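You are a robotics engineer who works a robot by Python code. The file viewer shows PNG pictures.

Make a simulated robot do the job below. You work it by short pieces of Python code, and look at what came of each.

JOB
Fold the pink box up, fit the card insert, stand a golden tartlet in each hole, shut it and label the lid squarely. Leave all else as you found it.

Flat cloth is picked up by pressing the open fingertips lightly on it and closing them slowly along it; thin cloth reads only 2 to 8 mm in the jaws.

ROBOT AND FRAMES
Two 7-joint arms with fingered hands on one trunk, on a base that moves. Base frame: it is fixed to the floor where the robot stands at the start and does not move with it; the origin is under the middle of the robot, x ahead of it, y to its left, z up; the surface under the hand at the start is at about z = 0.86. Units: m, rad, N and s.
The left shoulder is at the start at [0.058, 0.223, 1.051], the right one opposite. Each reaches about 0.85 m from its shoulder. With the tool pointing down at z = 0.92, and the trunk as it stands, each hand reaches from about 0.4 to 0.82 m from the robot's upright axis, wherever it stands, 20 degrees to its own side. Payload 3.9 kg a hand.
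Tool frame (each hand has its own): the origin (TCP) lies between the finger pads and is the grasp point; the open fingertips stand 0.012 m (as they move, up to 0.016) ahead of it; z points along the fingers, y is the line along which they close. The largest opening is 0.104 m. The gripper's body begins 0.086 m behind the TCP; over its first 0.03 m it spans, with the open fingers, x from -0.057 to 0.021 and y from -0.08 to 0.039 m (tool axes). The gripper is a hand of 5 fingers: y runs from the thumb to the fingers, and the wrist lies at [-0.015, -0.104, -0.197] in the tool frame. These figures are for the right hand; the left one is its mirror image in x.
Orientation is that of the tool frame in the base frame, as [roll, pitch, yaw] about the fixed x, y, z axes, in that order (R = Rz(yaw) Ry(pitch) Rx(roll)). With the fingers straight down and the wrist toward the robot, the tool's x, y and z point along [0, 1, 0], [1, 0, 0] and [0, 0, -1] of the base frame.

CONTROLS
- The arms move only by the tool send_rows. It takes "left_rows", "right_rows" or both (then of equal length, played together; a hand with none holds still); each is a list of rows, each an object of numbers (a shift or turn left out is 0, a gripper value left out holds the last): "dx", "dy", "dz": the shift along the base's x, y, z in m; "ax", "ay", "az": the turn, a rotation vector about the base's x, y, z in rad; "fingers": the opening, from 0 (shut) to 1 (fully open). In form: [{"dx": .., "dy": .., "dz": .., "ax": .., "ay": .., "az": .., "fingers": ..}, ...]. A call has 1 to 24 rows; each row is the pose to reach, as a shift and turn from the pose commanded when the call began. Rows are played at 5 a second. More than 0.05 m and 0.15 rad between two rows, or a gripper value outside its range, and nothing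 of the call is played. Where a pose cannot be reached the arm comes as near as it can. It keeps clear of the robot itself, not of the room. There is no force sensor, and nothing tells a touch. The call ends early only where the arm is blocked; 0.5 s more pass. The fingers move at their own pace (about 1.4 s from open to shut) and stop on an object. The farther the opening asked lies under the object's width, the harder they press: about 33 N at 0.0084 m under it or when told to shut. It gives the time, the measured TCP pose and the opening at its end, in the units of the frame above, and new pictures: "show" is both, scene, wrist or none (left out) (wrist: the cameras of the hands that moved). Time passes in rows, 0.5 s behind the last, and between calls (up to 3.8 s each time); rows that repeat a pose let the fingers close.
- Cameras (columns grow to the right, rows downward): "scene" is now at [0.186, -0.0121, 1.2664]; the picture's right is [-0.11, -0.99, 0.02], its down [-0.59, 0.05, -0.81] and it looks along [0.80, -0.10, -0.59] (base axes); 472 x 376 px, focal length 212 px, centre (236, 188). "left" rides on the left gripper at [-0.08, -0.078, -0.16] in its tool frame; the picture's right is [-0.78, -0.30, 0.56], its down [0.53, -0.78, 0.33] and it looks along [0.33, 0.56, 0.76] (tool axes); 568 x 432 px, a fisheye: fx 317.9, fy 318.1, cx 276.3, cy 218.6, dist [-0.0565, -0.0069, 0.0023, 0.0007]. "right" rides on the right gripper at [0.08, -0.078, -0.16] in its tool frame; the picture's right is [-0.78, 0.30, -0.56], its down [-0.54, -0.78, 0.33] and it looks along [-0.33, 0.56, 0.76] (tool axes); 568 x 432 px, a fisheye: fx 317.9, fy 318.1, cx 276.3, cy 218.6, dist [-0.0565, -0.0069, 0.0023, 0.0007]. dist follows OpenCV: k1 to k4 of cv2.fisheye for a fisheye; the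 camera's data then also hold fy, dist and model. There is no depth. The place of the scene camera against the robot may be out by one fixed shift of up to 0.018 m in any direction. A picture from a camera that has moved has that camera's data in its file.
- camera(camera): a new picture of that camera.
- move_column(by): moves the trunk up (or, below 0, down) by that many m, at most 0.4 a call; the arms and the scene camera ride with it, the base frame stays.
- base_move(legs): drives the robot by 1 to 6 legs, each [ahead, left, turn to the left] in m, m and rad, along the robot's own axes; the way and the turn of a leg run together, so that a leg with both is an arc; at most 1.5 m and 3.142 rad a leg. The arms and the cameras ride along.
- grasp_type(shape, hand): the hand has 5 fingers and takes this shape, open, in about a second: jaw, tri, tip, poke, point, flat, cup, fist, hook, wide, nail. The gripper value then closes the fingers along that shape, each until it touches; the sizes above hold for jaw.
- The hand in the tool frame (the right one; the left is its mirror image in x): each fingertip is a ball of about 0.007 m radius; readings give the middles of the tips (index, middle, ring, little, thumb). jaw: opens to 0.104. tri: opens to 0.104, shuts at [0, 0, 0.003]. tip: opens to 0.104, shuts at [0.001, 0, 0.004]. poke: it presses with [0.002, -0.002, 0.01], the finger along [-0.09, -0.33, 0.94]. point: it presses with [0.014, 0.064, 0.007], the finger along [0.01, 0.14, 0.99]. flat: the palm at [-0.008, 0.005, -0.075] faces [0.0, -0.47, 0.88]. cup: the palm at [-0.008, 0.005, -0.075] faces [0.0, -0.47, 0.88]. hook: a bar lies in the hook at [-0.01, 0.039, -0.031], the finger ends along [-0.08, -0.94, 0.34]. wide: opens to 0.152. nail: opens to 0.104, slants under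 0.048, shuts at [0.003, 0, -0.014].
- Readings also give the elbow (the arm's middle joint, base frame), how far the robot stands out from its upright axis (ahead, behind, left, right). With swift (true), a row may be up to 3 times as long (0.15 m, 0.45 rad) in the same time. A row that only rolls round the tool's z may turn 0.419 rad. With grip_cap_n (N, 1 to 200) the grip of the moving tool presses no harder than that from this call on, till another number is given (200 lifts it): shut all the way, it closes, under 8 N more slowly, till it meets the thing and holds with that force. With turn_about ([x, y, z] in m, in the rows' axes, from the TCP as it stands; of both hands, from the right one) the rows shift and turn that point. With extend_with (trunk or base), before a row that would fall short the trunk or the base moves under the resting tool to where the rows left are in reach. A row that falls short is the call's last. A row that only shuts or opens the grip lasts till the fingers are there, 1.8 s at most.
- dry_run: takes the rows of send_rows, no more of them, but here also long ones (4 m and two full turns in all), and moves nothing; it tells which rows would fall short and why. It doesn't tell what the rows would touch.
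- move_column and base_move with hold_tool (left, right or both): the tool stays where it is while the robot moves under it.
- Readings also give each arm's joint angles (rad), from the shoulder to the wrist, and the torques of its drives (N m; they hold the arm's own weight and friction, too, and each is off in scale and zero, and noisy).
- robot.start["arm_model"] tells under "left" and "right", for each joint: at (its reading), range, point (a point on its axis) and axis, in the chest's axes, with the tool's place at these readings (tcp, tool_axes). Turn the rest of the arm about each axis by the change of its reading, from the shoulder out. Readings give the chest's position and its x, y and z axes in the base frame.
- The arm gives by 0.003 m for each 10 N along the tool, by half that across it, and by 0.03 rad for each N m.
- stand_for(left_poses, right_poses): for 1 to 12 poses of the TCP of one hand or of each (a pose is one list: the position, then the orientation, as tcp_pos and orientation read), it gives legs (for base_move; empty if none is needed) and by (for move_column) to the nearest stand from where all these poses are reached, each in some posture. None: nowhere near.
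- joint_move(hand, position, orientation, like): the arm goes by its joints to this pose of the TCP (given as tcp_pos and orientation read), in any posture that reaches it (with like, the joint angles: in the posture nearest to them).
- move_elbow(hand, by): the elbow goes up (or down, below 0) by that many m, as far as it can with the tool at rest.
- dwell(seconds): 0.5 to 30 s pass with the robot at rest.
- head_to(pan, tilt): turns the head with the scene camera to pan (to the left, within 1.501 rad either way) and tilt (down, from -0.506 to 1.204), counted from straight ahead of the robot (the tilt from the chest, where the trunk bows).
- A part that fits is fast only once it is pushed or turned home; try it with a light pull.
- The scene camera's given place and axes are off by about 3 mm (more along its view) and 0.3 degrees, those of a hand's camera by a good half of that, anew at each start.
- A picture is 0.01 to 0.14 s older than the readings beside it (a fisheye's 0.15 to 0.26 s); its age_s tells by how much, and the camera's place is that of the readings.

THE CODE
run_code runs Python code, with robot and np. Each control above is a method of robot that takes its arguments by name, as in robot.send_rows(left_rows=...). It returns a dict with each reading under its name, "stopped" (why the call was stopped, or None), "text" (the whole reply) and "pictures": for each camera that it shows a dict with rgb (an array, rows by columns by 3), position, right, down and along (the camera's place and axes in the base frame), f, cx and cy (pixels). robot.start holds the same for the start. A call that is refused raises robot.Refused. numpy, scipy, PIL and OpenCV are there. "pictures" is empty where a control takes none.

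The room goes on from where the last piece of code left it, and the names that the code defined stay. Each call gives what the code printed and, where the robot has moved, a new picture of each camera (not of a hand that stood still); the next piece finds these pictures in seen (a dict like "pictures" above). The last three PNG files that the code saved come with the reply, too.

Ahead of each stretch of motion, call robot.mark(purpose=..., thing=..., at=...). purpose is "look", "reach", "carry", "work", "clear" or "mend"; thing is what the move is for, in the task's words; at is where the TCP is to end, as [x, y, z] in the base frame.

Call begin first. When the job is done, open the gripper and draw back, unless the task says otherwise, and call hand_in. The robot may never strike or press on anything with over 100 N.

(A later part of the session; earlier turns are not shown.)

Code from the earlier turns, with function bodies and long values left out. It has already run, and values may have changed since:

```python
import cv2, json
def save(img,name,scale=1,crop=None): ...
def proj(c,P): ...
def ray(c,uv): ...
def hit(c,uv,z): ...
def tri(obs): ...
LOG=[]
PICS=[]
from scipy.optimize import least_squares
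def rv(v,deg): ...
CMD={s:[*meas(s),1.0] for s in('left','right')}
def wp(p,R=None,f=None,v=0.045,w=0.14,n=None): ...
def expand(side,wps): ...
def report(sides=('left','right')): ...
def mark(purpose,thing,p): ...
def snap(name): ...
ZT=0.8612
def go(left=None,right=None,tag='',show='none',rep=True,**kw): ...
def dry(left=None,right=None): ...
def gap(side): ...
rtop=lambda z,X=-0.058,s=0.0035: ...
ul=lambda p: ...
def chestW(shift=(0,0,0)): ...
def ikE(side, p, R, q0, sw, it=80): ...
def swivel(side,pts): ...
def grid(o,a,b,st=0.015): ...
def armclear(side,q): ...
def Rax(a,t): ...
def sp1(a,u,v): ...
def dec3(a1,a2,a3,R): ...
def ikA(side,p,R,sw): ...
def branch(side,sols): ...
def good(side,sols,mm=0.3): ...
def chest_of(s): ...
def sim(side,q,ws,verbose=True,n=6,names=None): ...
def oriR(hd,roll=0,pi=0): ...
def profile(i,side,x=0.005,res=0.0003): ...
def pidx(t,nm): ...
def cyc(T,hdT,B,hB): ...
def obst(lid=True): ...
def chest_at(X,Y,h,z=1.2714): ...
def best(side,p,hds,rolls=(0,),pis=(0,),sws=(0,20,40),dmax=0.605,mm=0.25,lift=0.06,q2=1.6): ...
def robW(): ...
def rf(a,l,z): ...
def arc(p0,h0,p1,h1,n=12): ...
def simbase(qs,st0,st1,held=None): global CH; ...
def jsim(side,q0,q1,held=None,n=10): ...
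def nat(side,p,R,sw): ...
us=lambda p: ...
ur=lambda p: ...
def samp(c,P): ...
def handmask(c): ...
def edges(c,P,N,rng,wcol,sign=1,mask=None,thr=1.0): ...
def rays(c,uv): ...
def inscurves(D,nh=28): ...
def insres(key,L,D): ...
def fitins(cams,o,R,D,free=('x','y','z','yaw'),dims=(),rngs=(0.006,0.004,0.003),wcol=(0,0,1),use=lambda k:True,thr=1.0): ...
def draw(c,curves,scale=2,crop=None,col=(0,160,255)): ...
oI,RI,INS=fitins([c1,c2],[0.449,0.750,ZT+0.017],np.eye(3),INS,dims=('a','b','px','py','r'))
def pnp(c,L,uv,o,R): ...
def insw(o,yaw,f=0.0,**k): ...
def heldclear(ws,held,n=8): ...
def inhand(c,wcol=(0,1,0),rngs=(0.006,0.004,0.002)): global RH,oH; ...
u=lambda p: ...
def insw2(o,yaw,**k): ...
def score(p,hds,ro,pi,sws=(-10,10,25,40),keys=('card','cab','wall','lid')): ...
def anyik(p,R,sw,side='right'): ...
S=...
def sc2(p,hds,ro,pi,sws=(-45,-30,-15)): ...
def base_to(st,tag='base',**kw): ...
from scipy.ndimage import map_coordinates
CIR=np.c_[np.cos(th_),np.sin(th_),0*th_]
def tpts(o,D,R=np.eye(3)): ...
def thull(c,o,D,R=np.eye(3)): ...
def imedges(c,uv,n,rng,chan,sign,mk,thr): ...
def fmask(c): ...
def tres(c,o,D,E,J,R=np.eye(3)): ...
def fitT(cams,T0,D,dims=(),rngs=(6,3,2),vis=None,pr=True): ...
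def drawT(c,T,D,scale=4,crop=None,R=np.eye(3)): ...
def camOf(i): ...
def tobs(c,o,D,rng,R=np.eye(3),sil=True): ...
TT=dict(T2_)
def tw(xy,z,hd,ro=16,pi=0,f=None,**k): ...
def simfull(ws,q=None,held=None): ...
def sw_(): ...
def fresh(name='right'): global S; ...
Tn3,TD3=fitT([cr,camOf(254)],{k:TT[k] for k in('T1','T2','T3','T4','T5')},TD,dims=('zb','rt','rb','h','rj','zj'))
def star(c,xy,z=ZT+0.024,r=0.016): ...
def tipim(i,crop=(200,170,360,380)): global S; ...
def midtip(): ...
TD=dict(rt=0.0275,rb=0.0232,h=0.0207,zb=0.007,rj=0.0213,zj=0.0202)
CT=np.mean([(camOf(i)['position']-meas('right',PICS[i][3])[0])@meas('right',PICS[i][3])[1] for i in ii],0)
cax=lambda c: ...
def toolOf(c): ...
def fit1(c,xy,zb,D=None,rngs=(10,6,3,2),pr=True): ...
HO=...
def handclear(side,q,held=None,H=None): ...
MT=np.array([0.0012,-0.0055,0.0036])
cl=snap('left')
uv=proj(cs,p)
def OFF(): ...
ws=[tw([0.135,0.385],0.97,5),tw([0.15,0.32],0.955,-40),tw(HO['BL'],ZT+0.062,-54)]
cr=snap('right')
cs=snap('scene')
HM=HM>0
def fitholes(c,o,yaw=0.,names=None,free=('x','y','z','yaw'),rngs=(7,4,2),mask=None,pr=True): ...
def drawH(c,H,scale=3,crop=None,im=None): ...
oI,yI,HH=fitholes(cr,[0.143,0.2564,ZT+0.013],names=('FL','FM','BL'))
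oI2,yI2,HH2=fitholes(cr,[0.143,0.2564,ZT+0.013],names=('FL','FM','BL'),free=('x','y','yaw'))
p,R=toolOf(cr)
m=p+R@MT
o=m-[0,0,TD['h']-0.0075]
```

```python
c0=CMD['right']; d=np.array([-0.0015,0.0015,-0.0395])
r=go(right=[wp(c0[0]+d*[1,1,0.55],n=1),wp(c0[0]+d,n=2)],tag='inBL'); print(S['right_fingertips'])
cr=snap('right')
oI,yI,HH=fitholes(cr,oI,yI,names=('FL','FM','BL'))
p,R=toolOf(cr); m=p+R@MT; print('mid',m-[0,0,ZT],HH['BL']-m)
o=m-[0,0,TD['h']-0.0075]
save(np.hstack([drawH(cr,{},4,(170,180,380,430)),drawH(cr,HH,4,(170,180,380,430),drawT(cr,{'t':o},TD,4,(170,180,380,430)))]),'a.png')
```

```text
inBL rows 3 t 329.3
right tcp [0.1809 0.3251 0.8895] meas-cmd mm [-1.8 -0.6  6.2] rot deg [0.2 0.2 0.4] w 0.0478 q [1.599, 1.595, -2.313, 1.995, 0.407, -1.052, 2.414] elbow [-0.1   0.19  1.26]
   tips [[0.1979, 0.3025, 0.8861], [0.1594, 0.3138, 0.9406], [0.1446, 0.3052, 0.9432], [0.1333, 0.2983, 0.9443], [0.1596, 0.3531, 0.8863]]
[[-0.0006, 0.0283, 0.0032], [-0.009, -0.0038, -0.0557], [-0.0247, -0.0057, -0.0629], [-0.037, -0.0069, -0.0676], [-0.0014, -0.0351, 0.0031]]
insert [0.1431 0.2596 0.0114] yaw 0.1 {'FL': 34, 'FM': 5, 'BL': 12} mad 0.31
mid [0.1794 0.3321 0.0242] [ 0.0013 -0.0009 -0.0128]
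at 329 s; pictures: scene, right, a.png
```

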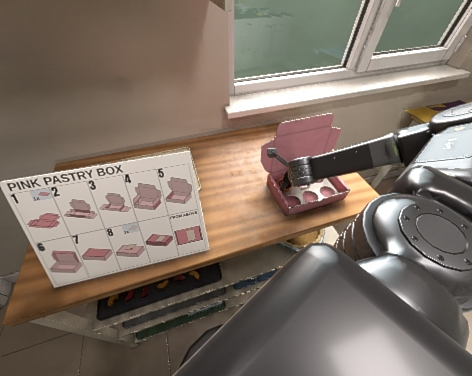

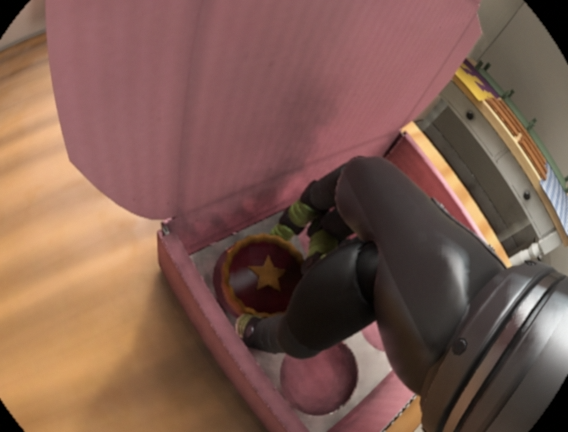

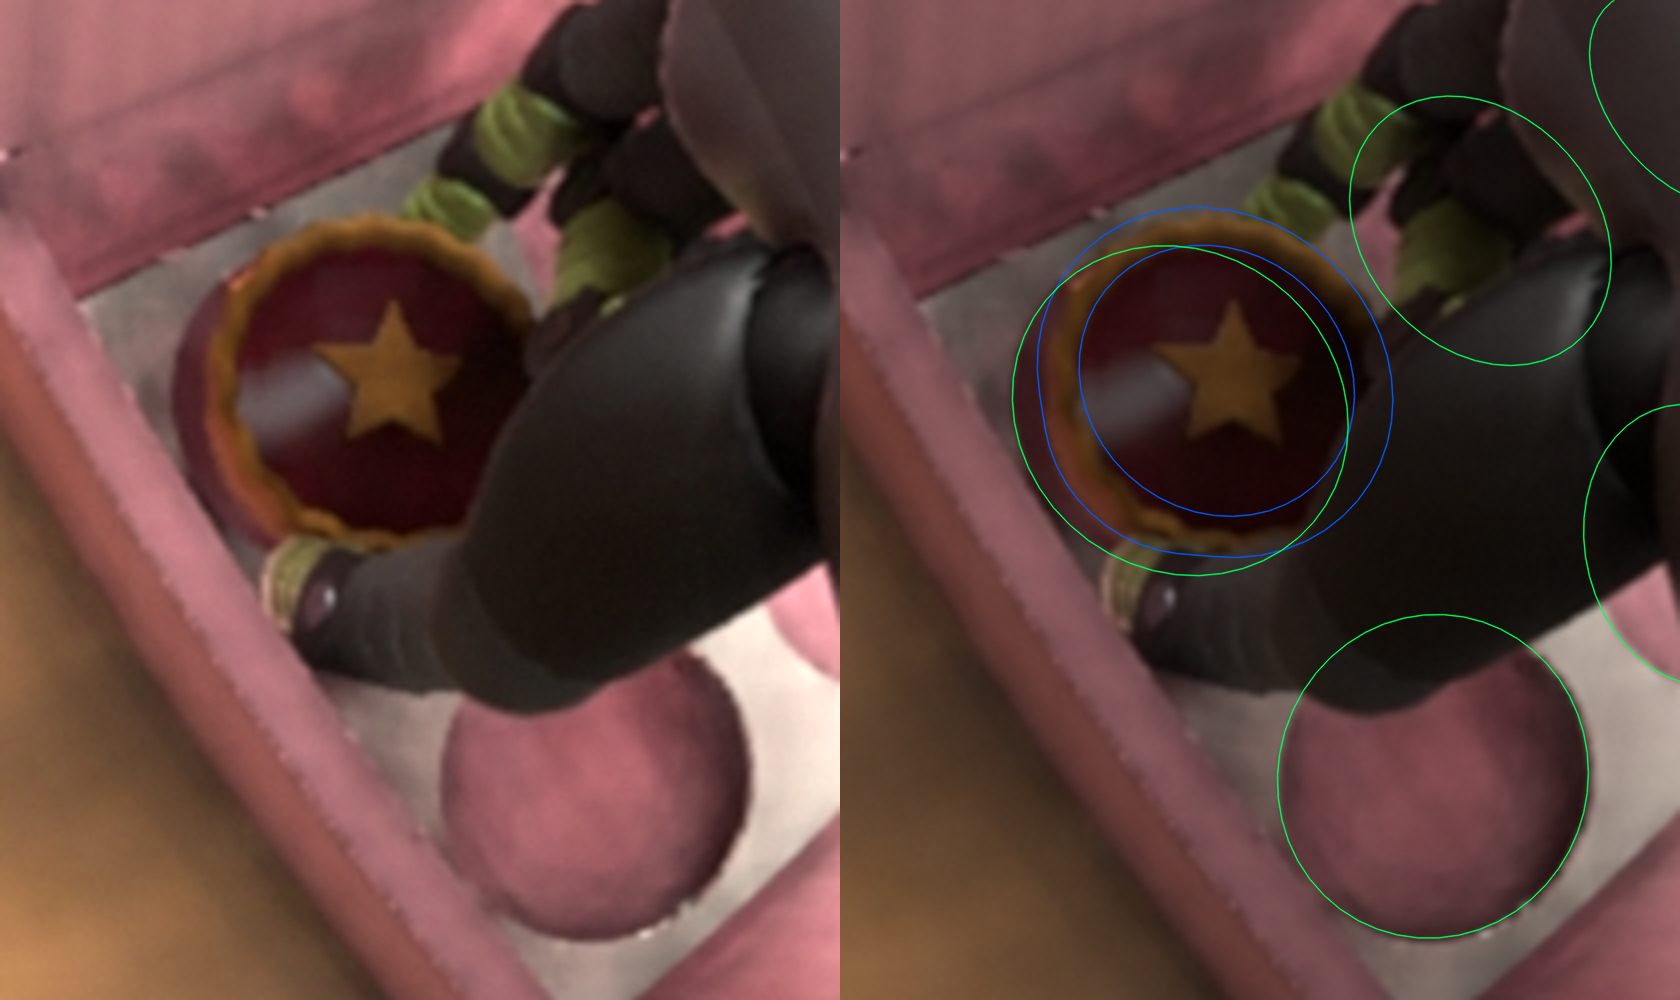

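```python
c0=CMD['right']; p1=c0[0]+[0.001,-0.001,-0.0045]
r=go(right=[wp(p1,n=2)],tag='inBL2',rep=False); report(['right'])
mark('clear','golden tartlet',p1+[0,0,0.05])
r=go(right=[wp(p1,f=0.55,n=1),wp(p1+[0,0,0.012],n=1),wp(p1+[-0.002,0,0.05],n=1)],tag='relBL'); print(S['right_fingertips'])
cr=snap('right')
oI,yI,HH=fitholes(cr,oI,yI,names=('FL','FM'),free=('x','y','z'))
o=fit1(cr,HH['BL'][:2],0.002); print(o-HH['BL'])
save(np.hstack([drawH(cr,{},4,(170,180,380,430)),drawH(cr,HH,4,(170,180,380,430),drawT(cr,{'t':o},TD,4,(170,180,380,430)))]),'a.png')
```

```text
right tcp [0.1824 0.3229 0.8898] meas-cmd mm [-1.3 -1.8 11. ] rot deg [0.4 0.1 0.4] w 0.0484 q [1.597, 1.597, -2.311, 1.986, 0.41, -1.04, 2.409] elbow [-0.09  0.19  1.26]
   tips [[0.1995, 0.3003, 0.8864], [0.161, 0.3113, 0.9408], [0.1461, 0.3027, 0.9434], [0.1348, 0.2958, 0.9445], [0.1609, 0.3516, 0.887]]
relBL rows 3 t 333.2
right tcp [0.1836 0.3238 0.931 ] meas-cmd mm [ 1.9 -0.9  2.2] rot deg [-0.1  0.1  0.1] w 0.0574 q [1.492, 1.682, -2.054, 2.07, 0.503, -1.126, 2.258] elbow [-0.12  0.18  1.26]
   tips [[0.2055, 0.2955, 0.9272], [0.164, 0.3143, 0.9734], [0.1479, 0.306, 0.978], [0.1367, 0.2985, 0.9814], [0.1623, 0.3543, 0.9287]]
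[[-0.0001, 0.0357, 0.0039], [-0.009, -0.0039, -0.0466], [-0.025, -0.0067, -0.056], [-0.037, -0.0073, -0.0629], [0.0001, -0.0373, 0.0024]]
insert [0.1434 0.2593 0.0096] yaw 0.1 {'FL': 37, 'FM': 16} mad 0.16
{'t': [0.179, 0.3358]} {'zb': 0.0144} n 59 mad px 0.69
[-0.002   0.0049  0.0048]
at 333 s; pictures: scene, right, a.png
```

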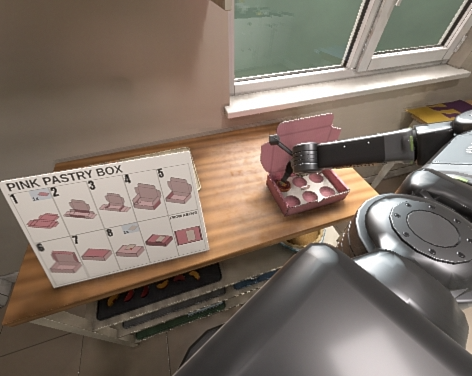

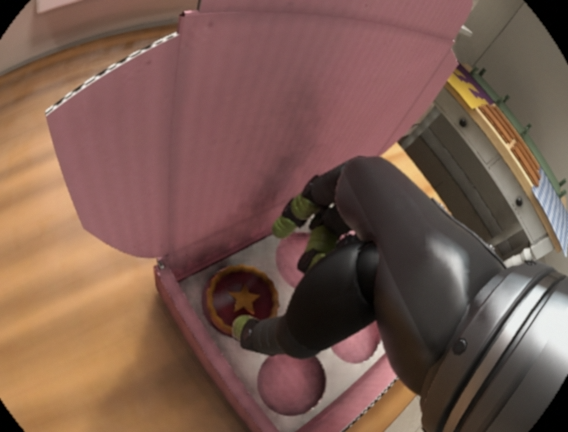

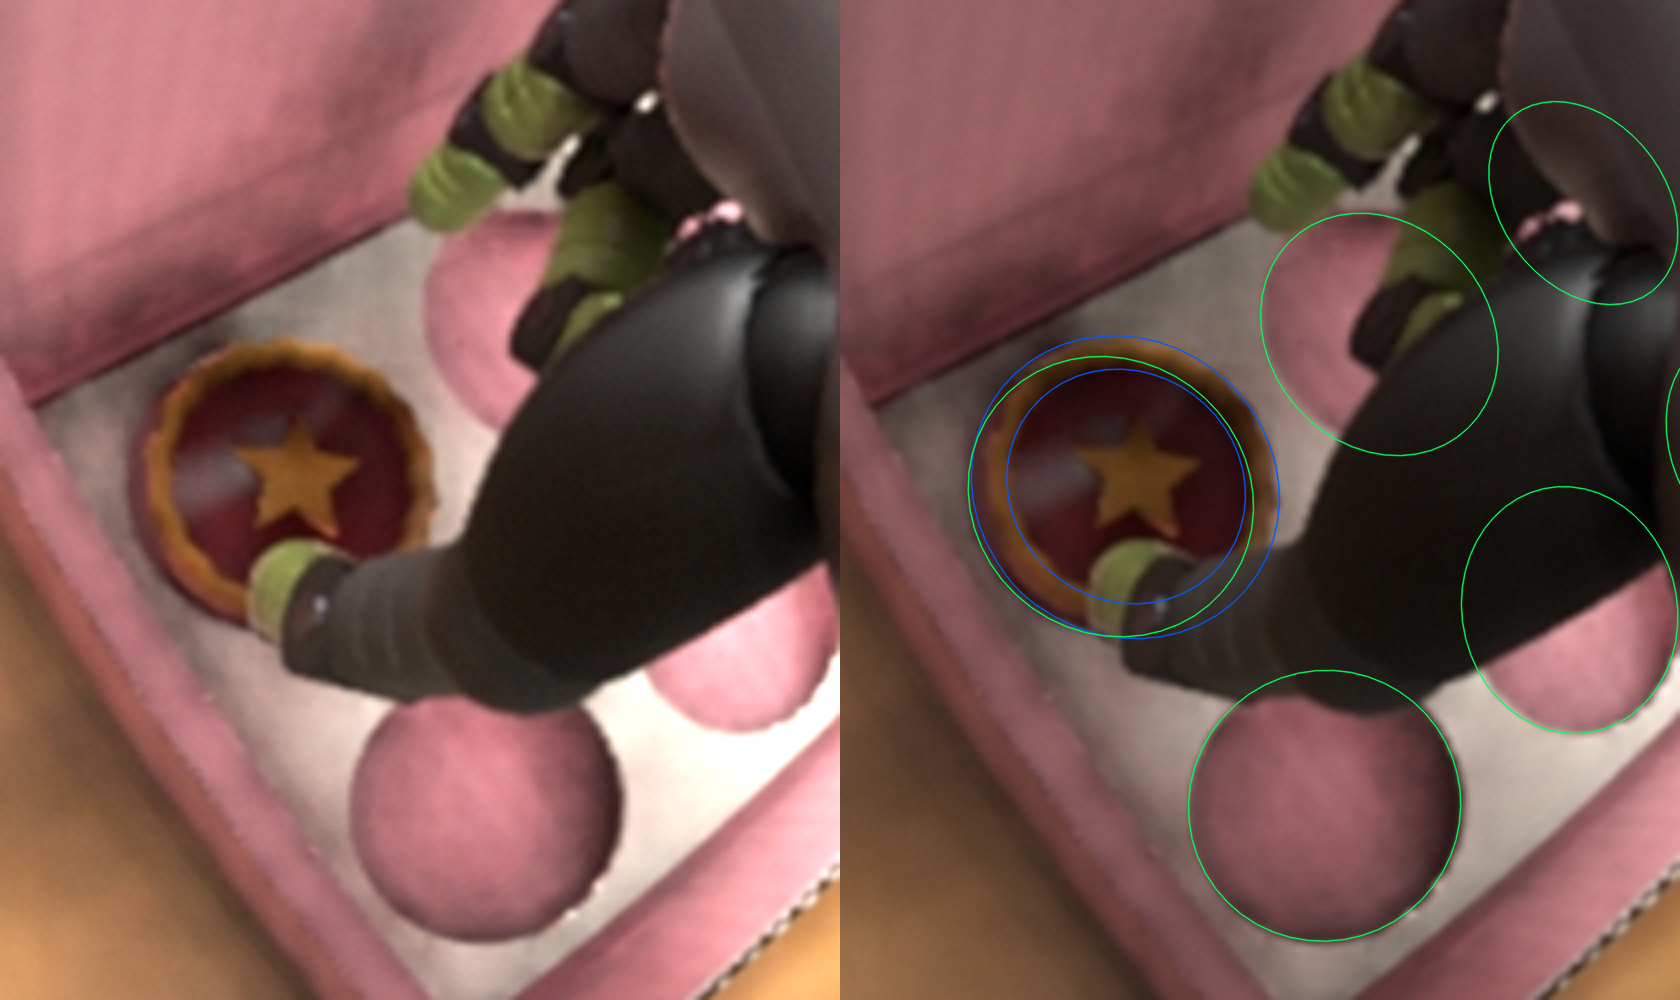

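```python
cs=snap('scene')
uv=star(cr,o[:2],o[2]+0.024,0.016); print(uv)
for z in (0.02,0.025,0.03,0.035,0.04): print(z,((hit(cr,uv,ZT+z)-HH['BL'])*1000).round(1))
def fitjam(c,o,D=TD,rngs=(4,3,2)):
    o=np.array(o,float)
    for rng in rngs:
        _,J=tobs(c,o,D,rng,sil=False); J=J[~HMs[J[:,1].round().astype(int),J[:,0].round().astype(int)]]
        so=least_squares(lambda x:tres(c,o+x,D,[],J),np.zeros(3),x_scale=0.001,loss='cauchy',f_scale=0.5); o=o+so.x
    print('jam',(o-[0,0,ZT]).round(4),len(J),'%.2f'%np.median(np.abs(so.fun))); return o
HMs=np.zeros((432,568),np.uint8); cv2.fillPoly(HMs,[np.array([(230,335),(232,310),(283,310),(300,262),(298,245),(270,228),(280,205),(305,180),(335,165),(345,152),(385,152),(568,270),(568,432),(420,432),(412,392),(385,365),(372,328),(325,350),(305,363),(280,357),(240,350)])],1); HMs=HMs>0
fitjam(cr,o)
save(cs,'b.png',12,(262,160,352,222))
for t,s in LOG[-5:]: print(t,s['right_joint torques'],s['chest position'])
```

```text
[239.3872 301.5099]
0.02 [-0.5  1.8 10.4]
0.025 [-0.9  3.4 15.4]
0.03 [-1.3  5.1 20.4]
0.035 [-1.7  6.7 25.4]
0.04 [-2.2  8.4 30.4]
jam [0.1792 0.3345 0.0143] 32 0.35
carT1 [7.9, 3.43, 6.87, -0.15, 0.06, 0.8, 0.03] [0.5645, 0.4976, 1.2761]
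hovBL [5.56, -1.83, 6.24, -0.07, -0.54, -0.2, 0.03] [0.5645, 0.4967, 1.2742]
inBL [4.64, -0.67, 3.42, -0.01, 0.19, 0.16, -0.11] [0.5628, 0.4983, 1.2736]
inBL2 [2.2, -1.28, 1.66, -1.06, 0.45, 0.23, -0.11] [0.5614, 0.4999, 1.2736]
relBL [5.5, 0.79, 5.9, -0.08, -0.65, -0.3, 0.03] [0.5648, 0.4971, 1.2724]
at 333 s; pictures: b.png
```

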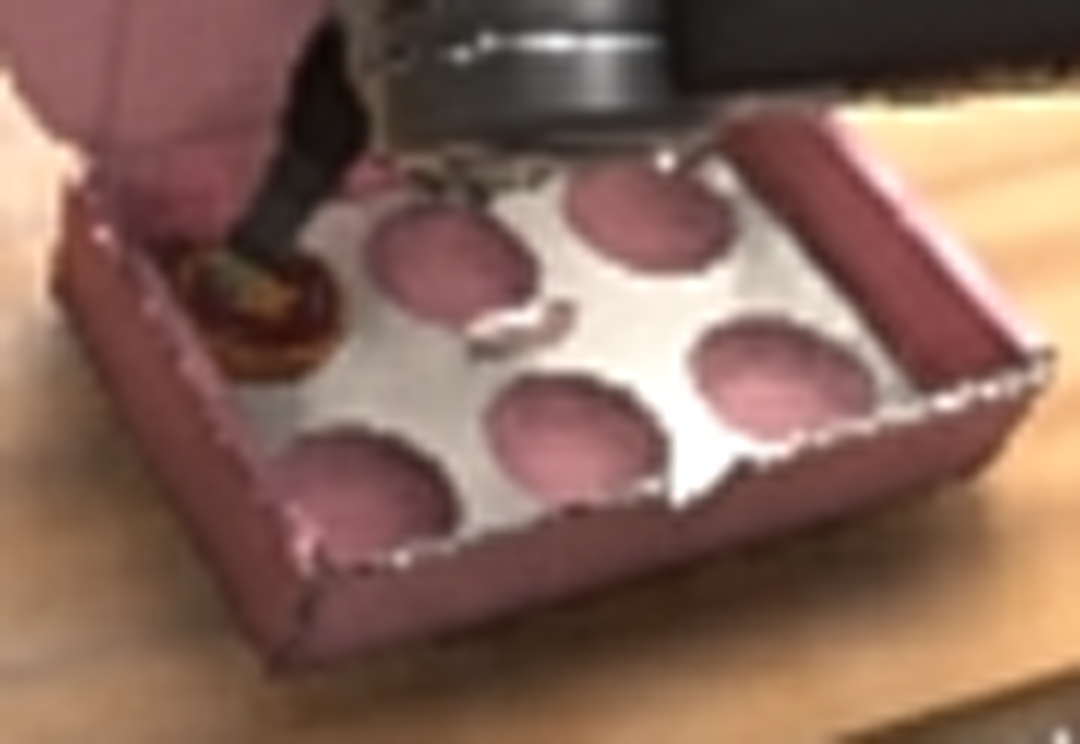

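```python
rs=[i for i in range(254,len(PICS)) if PICS[i][1]=='right']; print([(i,PICS[i][3]['t']) for i in rs])
def starfit(c,uv0,rpx=24,mask=None):
    # star area (solid angle) and centroid ray
    im=c['rgb'].astype(float); g=im[...,1]/(im[...,0]+8); Y,X=np.indices(g.shape); m=np.hypot(X-uv0[0],Y-uv0[1])<rpx
    if mask is not None: m&=~mask
    lum=im[...,1]; sat=(im[...,2]+4)/(im[...,0]+8)
    return g,m
ims=[]
for i,uv0 in ((rs[-5],(267,273)),(rs[-3],(267,273)),(rs[-2],(267,273)),(rs[-1],(244,300))):
    c=camOf(i); u,v=uv0; ims.append(cv2.resize(np.clip(c['rgb'][v-55:v+55,u-55:u+45]*(1.0 if i==rs[-5] else 1.8),0,255).astype(np.uint8),None,fx=8,fy=8,interpolation=cv2.INTER_CUBIC))
save(np.vstack([np.hstack(ims[:2]),np.hstack(ims[2:])]),'a.png')
```

```text
[(254, 318.0), (256, 319.9), (257, 319.9), (258, 320.9), (259, 322.8), (260, 325.3), (263, 328.2), (265, 329.3), (266, 333.2)]
at 333 s; pictures: a.png
```

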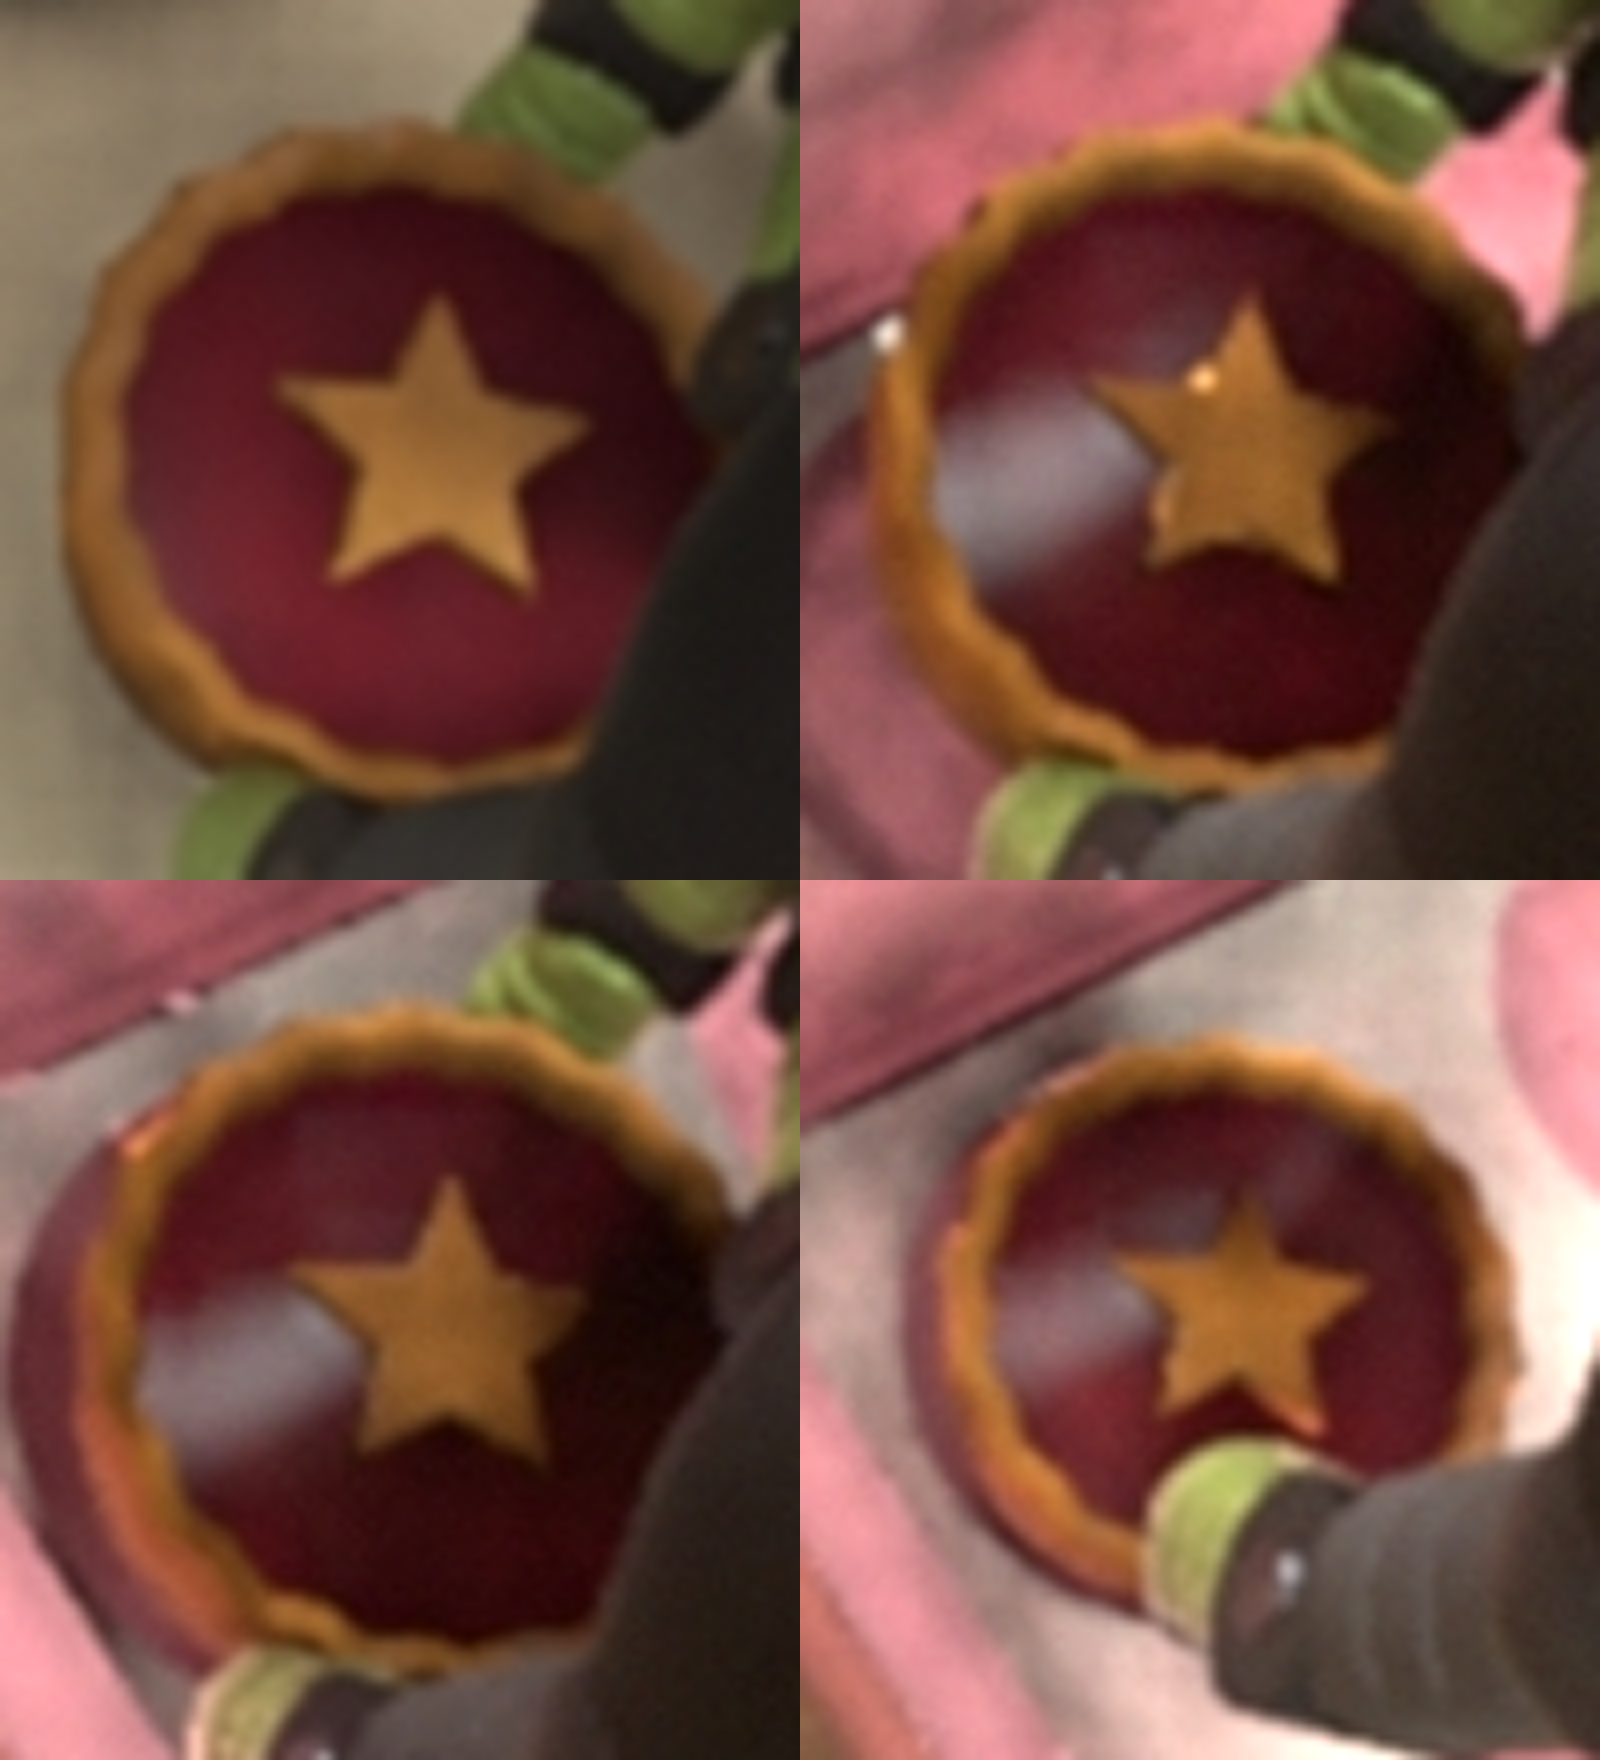

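```python
mk=np.zeros(cs['rgb'].shape[:2],bool)
oS,yS,HS=fitholes(cs,[0.143,0.258,ZT+0.0115],0.,names=('FM','FR','BM','BR','FL'),free=('x','y','yaw'),rngs=(3,2,1.5),mask=mk)
ims=[]
for zs,zb in ((0.025,0.001),(0.036,0.0115)):
    off=hit(cr,uv,ZT+zs-0.0019)-HH['BL']; o=np.r_[HS['BL'][:2]+off[:2],ZT+zb]
    crop=(268,168,312,204); im=drawT(cs,{'t':o},dict(TD,rt=0.0262),20,crop); ims.append(drawH(cs,HS,20,crop,im))
save(np.hstack(ims),'a.png')
```

```text
insert [0.1458 0.2582 0.0115] yaw -0.9 {'FM': 40, 'FR': 38, 'BM': 46, 'BR': 47, 'FL': 32} mad 1.58
at 333 s; pictures: a.png
```

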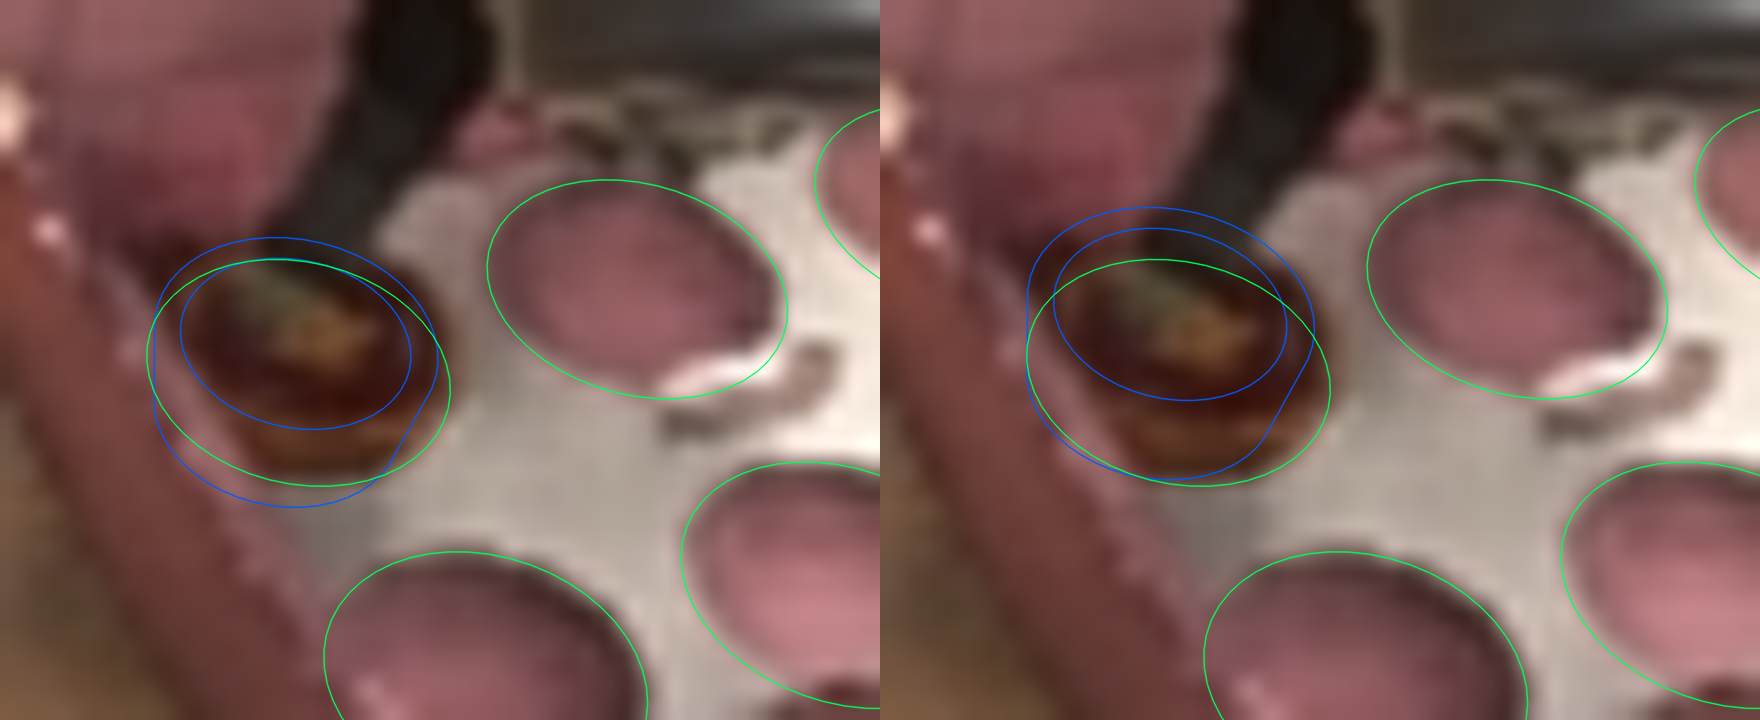

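```python
def starpoly(rs,ri,a):
    t=a+np.arange(10)*np.pi/5; r=np.where(np.arange(10)%2==0,rs,ri); return np.c_[r*np.cos(t),r*np.sin(t),0*t]
def fitstar(c,P0,z=None,rs=None,ratio=0.45,mask=None):
    # z given -> size free ; rs given -> z free
    im=c['rgb'].astype(float); ch=200*im[...,1]/(im[...,0]+8); P=np.array(P0,float); P[2]=z if z is not None else P[2]
    P=hit(c,star(c,P[:2],P[2],0.016),P[2]); r=rs or 0.0115
    th=np.linspace(0,2*np.pi,60,endpoint=False); uv=proj(c,P+0.008*np.c_[np.cos(th),np.sin(th),0*th]); v=map_coordinates(ch,[uv[:,1],uv[:,0]],order=1); a=np.angle((v*np.exp(5j*th)).sum())/5
    mk=np.zeros(ch.shape,bool) if mask is None else mask
    def ed(P,r,a):
        V=proj(c,P+starpoly(r,r*ratio,a)); d=np.roll(V,-1,0)-V; n=np.c_[d[:,1],-d[:,0]]/np.linalg.norm(d,axis=1)[:,None]; n*=np.sign(((V+d/2-V.mean(0))*n).sum(1))[:,None]; return V,d,n
    for rng in (3,2,2):
        V,d,n=ed(P,r,a); ob=[imedges(c,V[i]+np.linspace(0.25,0.75,4)[:,None]*d[i],np.tile(n[i],(4,1)),rng,im[...,1],-1,mk,1.5) for i in range(10)]
        def un(x): return P+[x[0],x[1],0 if rs is None else x[2]],r+(x[2] if rs is None else 0),a+x[3]*50
        def f(x): V,d,n=ed(*un(x)); return np.concatenate([(ob[i]-V[i])@n[i] for i in range(10)])
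        so=least_squares(f,np.zeros(4),x_scale=0.001,loss='cauchy',f_scale=0.4); P,r,a=un(so.x)
    return P,r,np.median(np.abs(so.fun)),len(so.fun)
for k in ('T1','T2','T3'):
    ob=[]
    for i in (254,256,258,259,260):
        if k=='T1' and i==260: continue
        c=camOf(i); P,r,m_,n=fitstar(c,np.r_[Tn3[k],0],z=ZT+0.03); ob.append((c,proj(c,P))); print(k,i,P.round(4),'rs %.2f'%(r*1000),'%.2f'%m_,n,'d %.3f'%np.linalg.norm(P-c['position']))
    p,e=tri(ob); print('  tri',p-[0,0,ZT],np.round(e,1))
for i in (259,260,263,265,266):
    c=camOf(i); p,R=toolOf(c); P0=p+[0,0,0.005]+R@[0,-0.006,0] if i!=266 else np.r_[HH['BL'][:2],ZT+0.028]
    P,r,m_,n=fitstar(c,P0,rs=0.0115,mask=HMs); print(i,(P-[0,0,ZT]).round(4),'tool',((P-p)@R).round(4),'above tips %.4f'%(P-p-R@MT)[2],'%.2f'%m_,n)
```

```text
T1 254 [0.3281 0.6602 0.8912] rs 15.56 0.14 40 d 0.419
T1 256 [0.3279 0.6605 0.8912] rs 13.48 0.17 40 d 0.234
T1 258 [0.328  0.663  0.8912] rs 12.99 0.18 40 d 0.188
T1 259 [0.3251 0.6572 0.8912] rs 13.17 0.18 40 d 0.184
  tri [0.3266 0.6598 0.0313] [0.3 1.2 4.7 5.6]
T2 254 [0.3082 0.7332 0.8912] rs 15.30 0.18 40 d 0.443
T2 256 [0.308  0.7341 0.8912] rs 13.68 0.14 40 d 0.255
T2 258 [0.3087 0.7346 0.8912] rs 13.06 0.15 40 d 0.213
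T2 259 [0.3097 0.7353 0.8912] rs 13.30 0.12 40 d 0.212
T2 260 [0.3061 0.7327 0.8912] rs 14.47 0.17 40 d 0.427
  tri [0.3095 0.7359 0.0275] [0.7 1.1 0.6 1.9 0.7]
T3 254 [0.3067 0.8057 0.8912] rs 15.55 0.20 40 d 0.485
T3 256 [0.3062 0.8072 0.8912] rs 14.07 0.17 40 d 0.298
T3 258 [0.3069 0.8057 0.8912] rs 13.48 0.16 40 d 0.260
T3 259 [0.3078 0.8074 0.8912] rs 13.73 0.15 40 d 0.260
T3 260 [0.3044 0.8043 0.8912] rs 15.42 0.21 40 d 0.472
  tri [0.3075 0.8082 0.0281] [0.6 1.1 0.3 1.4 0.8]
259 [0.3167 0.6516 0.051 ] tool [ 0.0134 -0.0166 -0.0264] above tips 0.0321 0.18 40
260 [0.1467 0.4926 0.1404] tool [ 0.0115 -0.0148 -0.0236] above tips 0.0290 0.15 40
263 [0.1836 0.333  0.0778] tool [ 0.0104 -0.0092 -0.012 ] above tips 0.0175 0.43 34
265 [0.1749 0.3534 0.0727] tool [ 0.0233 -0.0256 -0.0404] above tips 0.0485 0.62 29
266 [0.1751 0.3506 0.0787] tool [ 0.0116 -0.0284 -0.0055] above tips 0.0116 0.36 25
at 333 s; pictures: none, as the robot has not moved
```

```python
TT['T2']=np.array([0.3088,0.735]); TT['T3']=np.array([0.3072,0.8075]); ZG=ZT+0.020
MT=np.array([0.0008,-0.004,0.0036])
def OFF(): return np.array([0.003,0.002,-0.004])
ws=[tw([0.15,0.32],0.958,-40,f=0.55),tw([0.135,0.385],0.97,5,f=0.6),tw([0.16,0.50],0.97,30,f=0.68),tw([0.285,0.60],0.955,50),tw(TT['T2'],ZG+0.042,57),tw(TT['T2'],ZG,57)]
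q=simfull(ws); dry(right=ws); print(len(expand('right',ws[:-1])))
```

```text
0 e0.000 m0.35 sw17 d0.33 {'card': 0.207, 'cab': 0.274, 'wall': 0.421, 'lid': 0.073} [ 1.5  1.9 -2.   2.2  0.5 -0.9  1.9] el [-0.18  0.16  1.27]
        hand {'lid': 0.022}
   0 e0.000 m0.34 sw23 d0.35 {'card': 0.224, 'cab': 0.296, 'wall': 0.444, 'lid': 0.083} [ 1.2  1.9 -1.7  2.1  1.1 -0.4  0.9] el [-0.18  0.17  1.3 ]
        hand {'lid': 0.039}
   0 e0.000 m0.42 sw14 d0.37 {'card': 0.147, 'cab': 0.258, 'wall': 0.395, 'lid': 0.044} [ 1.2  1.6 -1.6  2.   1.4 -0.5  0.4] el [-0.09  0.19  1.27]
        hand {'lid': 0.021}
   0 e0.000 m0.61 sw2 d0.53 {'card': 0.052, 'cab': 0.164, 'wall': 0.251, 'lid': 0.031} [ 1.2  1.  -1.4  1.3  1.9 -0.8 -0.3] el [0.04 0.31 1.21]
        hand {'card': 0.08, 'lid': 0.062}
   0 e0.000 m0.86 sw-3 d0.59 {'card': 0.019, 'cab': 0.166, 'wall': 0.222, 'lid': 0.054} [ 1.2  0.6 -1.4  0.9  1.9 -0.8 -0.5] el [0.08 0.44 1.18]
        hand {'card': 0.076}
   0 e0.000 m0.74 sw-4 d0.60 {'card': 0.035, 'cab': 0.19, 'wall': 0.221, 'lid': 0.095} [ 1.2  0.5 -1.4  0.8  2.  -0.8 -0.6] el [0.07 0.46 1.16]
        hand {'card': 0.07}
right every row is in reach
20
at 333 s; pictures: scene
```

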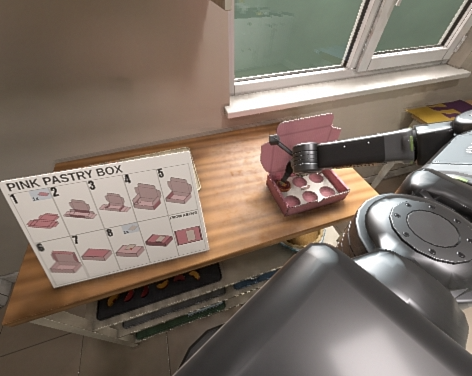

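```python
ws=[tw([0.15,0.32],0.958,-40,f=0.55),tw([0.13,0.385],0.97,5,f=0.6),tw([0.16,0.505],0.97,30,f=0.68),tw([0.315,0.615],0.945,52),tw(TT['T2'],ZG+0.04,58,18),tw(TT['T2'],ZG,58,18)]
q,c,m,e=sim('right',np.array(S['right_joint angles']),ws,False); print(c,m)
assert min(c.values())>0.024
mark('reach','golden tartlet',ws[-1]['p'])
r=go(right=ws[:-1],tag='hovT2'); print('sw',sw_(),armclear('right',np.array(S['right_joint angles']))[0])
cr=snap('right')
def seeT(c,xy,z=ZT+0.028):
    P,r,m_,n=fitstar(c,np.r_[xy[:2],0],z=z); p,R=toolOf(c); m=p+R@MT
    print('star',(P-[0,0,ZT]).round(4),'rs %.2f d %.3f mad %.2f n %d'%(r*1000,np.linalg.norm(P-c['position']),m_,n),'mid',(m-[0,0,ZT]).round(4)); return P,m
P,m=seeT(cr,TT['T2']); seeT(cr,TT['T3'])
cs=snap('scene'); save(cs,'b.png',8,(252,150,362,225))
```

```text
{'card': 0.038, 'cab': 0.163, 'wall': 0.217, 'lid': 0.031} 0.3410307560724246
hovT2 rows 20 t 337.8
right tcp [0.3132 0.7384 0.9236] meas-cmd mm [-2.3 -1.   3.2] rot deg [ 0.  -0.2  0. ] w 0.07 q [1.218, 0.6, -1.422, 0.888, 1.969, -0.864, -0.501] elbow [0.08 0.44 1.18]
   tips [[0.3347, 0.7747, 0.92], [0.3305, 0.723, 0.9652], [0.3444, 0.7101, 0.9691], [0.3543, 0.7038, 0.9719], [0.2895, 0.7024, 0.9212]]
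sw -4.109762102944015 {'card': 0.035, 'cab': 0.181, 'wall': 0.221, 'lid': 0.097}
star [0.3088 0.7353 0.028 ] rs 13.48 d 0.224 mad 0.15 n 40 mid [0.3087 0.7355 0.0587]
star [0.3069 0.8087 0.028 ] rs 13.62 d 0.251 mad 0.20 n 40 mid [0.3087 0.7355 0.0587]
at 338 s; pictures: scene, right, b.png
```

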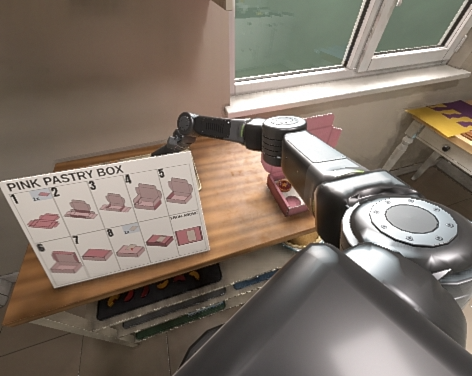

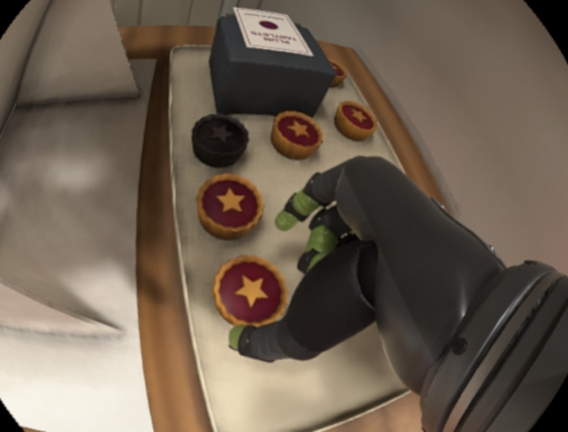

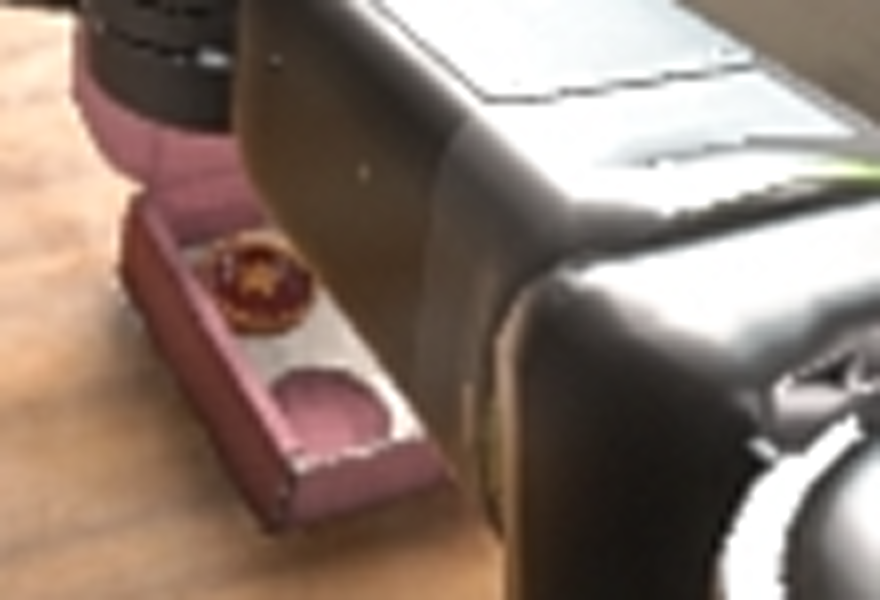

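```python
c0=CMD['right']; d=np.r_[P[:2],ZG]-m; print(d)
r=go(right=[wp(c0[0]+d*[1,1,0.6],n=1),wp(c0[0]+d,n=1),wp(c0[0]+d,f=0.0,n=1)],tag='gripT2',grip_cap_n=4); print(S['right_fingertips'])
cr=snap('right'); P,m=seeT(cr,TT['T2']); save(cr,'a.png',4,(160,150,400,400))
```

```text
[ 0.0001 -0.0003 -0.0387]
gripT2 rows 3 t 340.6
right tcp [0.3148 0.7361 0.8849] meas-cmd mm [-0.8 -3.   3.3] rot deg [ 0.  -0.2  0. ] w 0.049 q [1.147, 0.539, -1.377, 0.764, 1.986, -0.855, -0.614] elbow [0.07 0.45 1.16]
   tips [[0.3298, 0.7617, 0.881], [0.3352, 0.7202, 0.934], [0.3476, 0.7072, 0.9365], [0.3583, 0.7004, 0.9373], [0.2957, 0.7068, 0.8821]]
[[-0.0004, 0.0296, 0.004], [-0.0094, -0.0026, -0.0546], [-0.0252, -0.0071, -0.0624], [-0.037, -0.0072, -0.067], [-0.0002, -0.035, 0.0028]]
star [0.3081 0.734  0.028 ] rs 13.44 d 0.187 mad 0.16 n 40 mid [0.3121 0.7335 0.02  ]
at 341 s; pictures: scene, right, a.png
```

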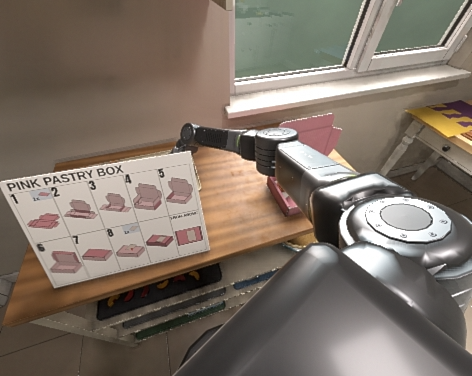

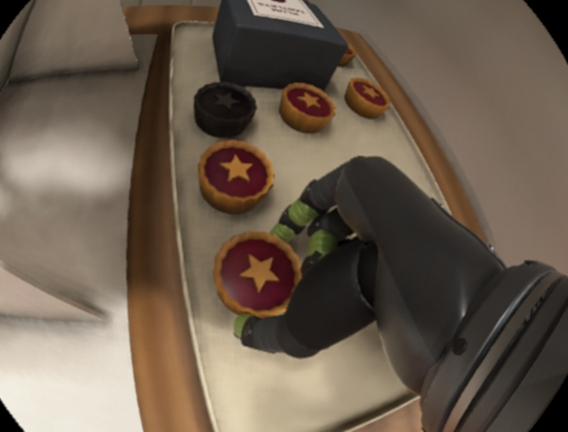

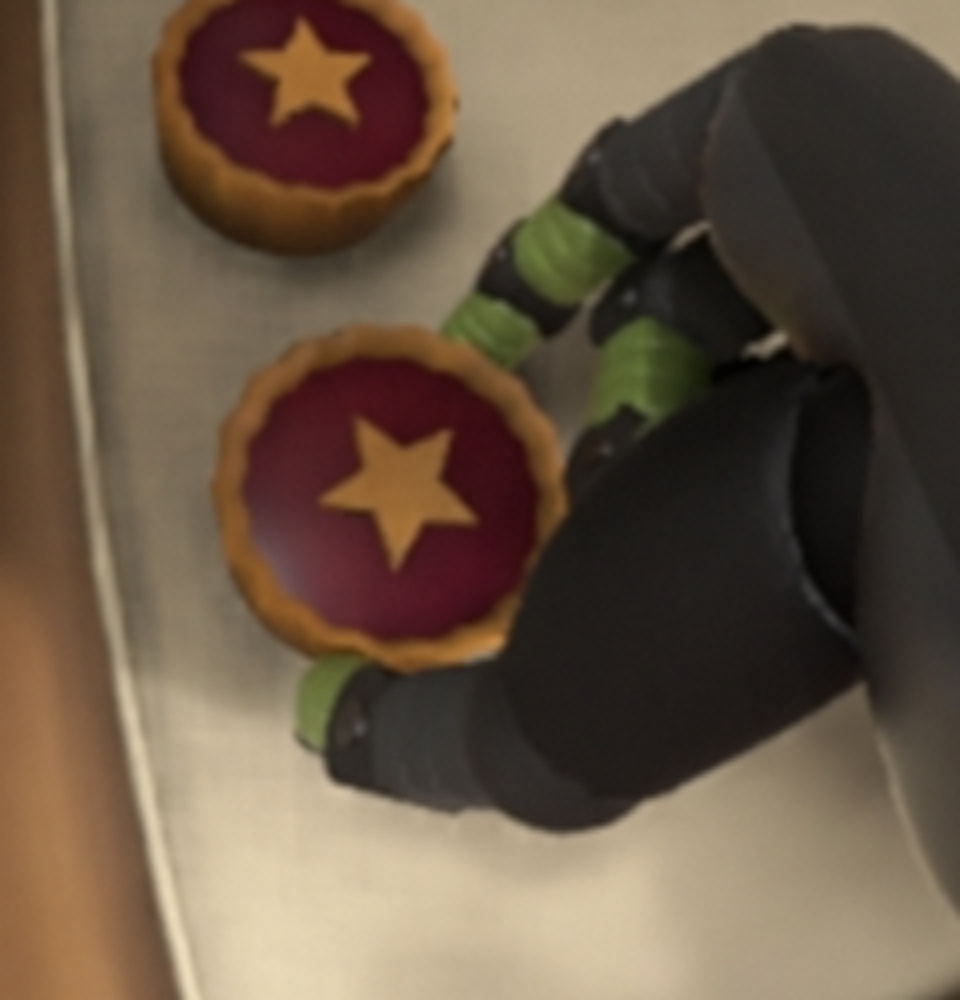

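```python
p,R=toolOf(cr); sH=(P-p)@R; print('star in hand',sH.round(4))
def planept(uv4,k=0.1,x0=0.0):
    uv=np.array(uv4)/4+[160,150]-0.375; d=ray(cr,uv)@R; t=(x0-k*(CT[2]-0.004)-CT[0])/(d[0]+k*d[2]); return (CT+t*d).round(4)
for k in (0.0,0.1,0.2):
    print(k,[planept(u,k).tolist() for u in ((478,345),(520,288),(565,245),(610,195),(690,160))])
for k in (0.0,0.1,0.2):
    print('th',k,[planept(u,k).tolist() for u in ((335,700),(370,725),(440,742),(520,745),(600,690))])
# scene triangulation at carT1
i_r=260; cR=camOf(260); cS=camOf(261); p0,R0=toolOf(cR); print(PICS[261][1])
s8=lambda u:np.array(u)/8+[193,112]-0.4375
h4=lambda u:np.array(u)/4+[160,150]-0.375
off=proj(cS,p0+R0@np.array([-0.0006,0.0283,0.0032]))-s8((350,545)); off2=proj(cS,p0+R0@[0.0002,-0.0353,0.0035])-s8((472,620)); print(off,off2)
off=(off+off2)/2
for a,b in (((520,288),(335,517)),((565,245),(338,487)),((610,195),(340,455)),((440,742),(512,560)),((520,745),(522,515))):
    q_,e=tri([(cR,h4(a)),(cS,s8(b)+off)]); print(((q_-p0)@R0).round(4),np.round(e,1))
```

```text
star in hand [ 0.0067 -0.0057 -0.0029]
0.0 [[0.0, 0.0262, 0.0023], [0.0, 0.035, -0.0053], [0.0, 0.0395, -0.0154], [0.0, 0.0457, -0.0244], [0.0, 0.0427, -0.0438]]
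0.1 [[0.0002, 0.0259, 0.0019], [0.0012, 0.0332, -0.0076], [0.0024, 0.0358, -0.0197], [0.0034, 0.0401, -0.0303], [0.0056, 0.0338, -0.0521]]
0.2 [[0.0006, 0.0254, 0.0011], [0.0031, 0.0304, -0.0113], [0.0061, 0.03, -0.0266], [0.0087, 0.0315, -0.0394], [0.0136, 0.0211, -0.0638]]
th 0.0 [[0.0, -0.0369, 0.0069], [0.0, -0.0415, -0.0063], [0.0, -0.0447, -0.0256], [0.0, -0.0457, -0.0427], [0.0, -0.0399, -0.0542]]
th 0.1 [[-0.0004, -0.0366, 0.0077], [0.0013, -0.0421, -0.0088], [0.0036, -0.0464, -0.0317], [0.0055, -0.0483, -0.0508], [0.0067, -0.0435, -0.0632]]
th 0.2 [[-0.001, -0.0363, 0.0091], [0.0034, -0.0432, -0.013], [0.009, -0.0489, -0.041], [0.0133, -0.0518, -0.0624], [0.0159, -0.0484, -0.0755]]
scene
[ 0.7753 -0.606 ] [0.8015 0.1684]
[-0.0017  0.0382 -0.0022] [1.  0.2]
[ 0.0012  0.0381 -0.0181] [1.1 0.2]
[ 0.0054  0.0376 -0.0346] [1.9 0.4]
[ 0.0072 -0.0474 -0.0375] [1.2 0.2]
[ 0.0135 -0.0501 -0.0616] [4.3 0.6]
at 341 s; pictures: none, as the robot has not moved
```

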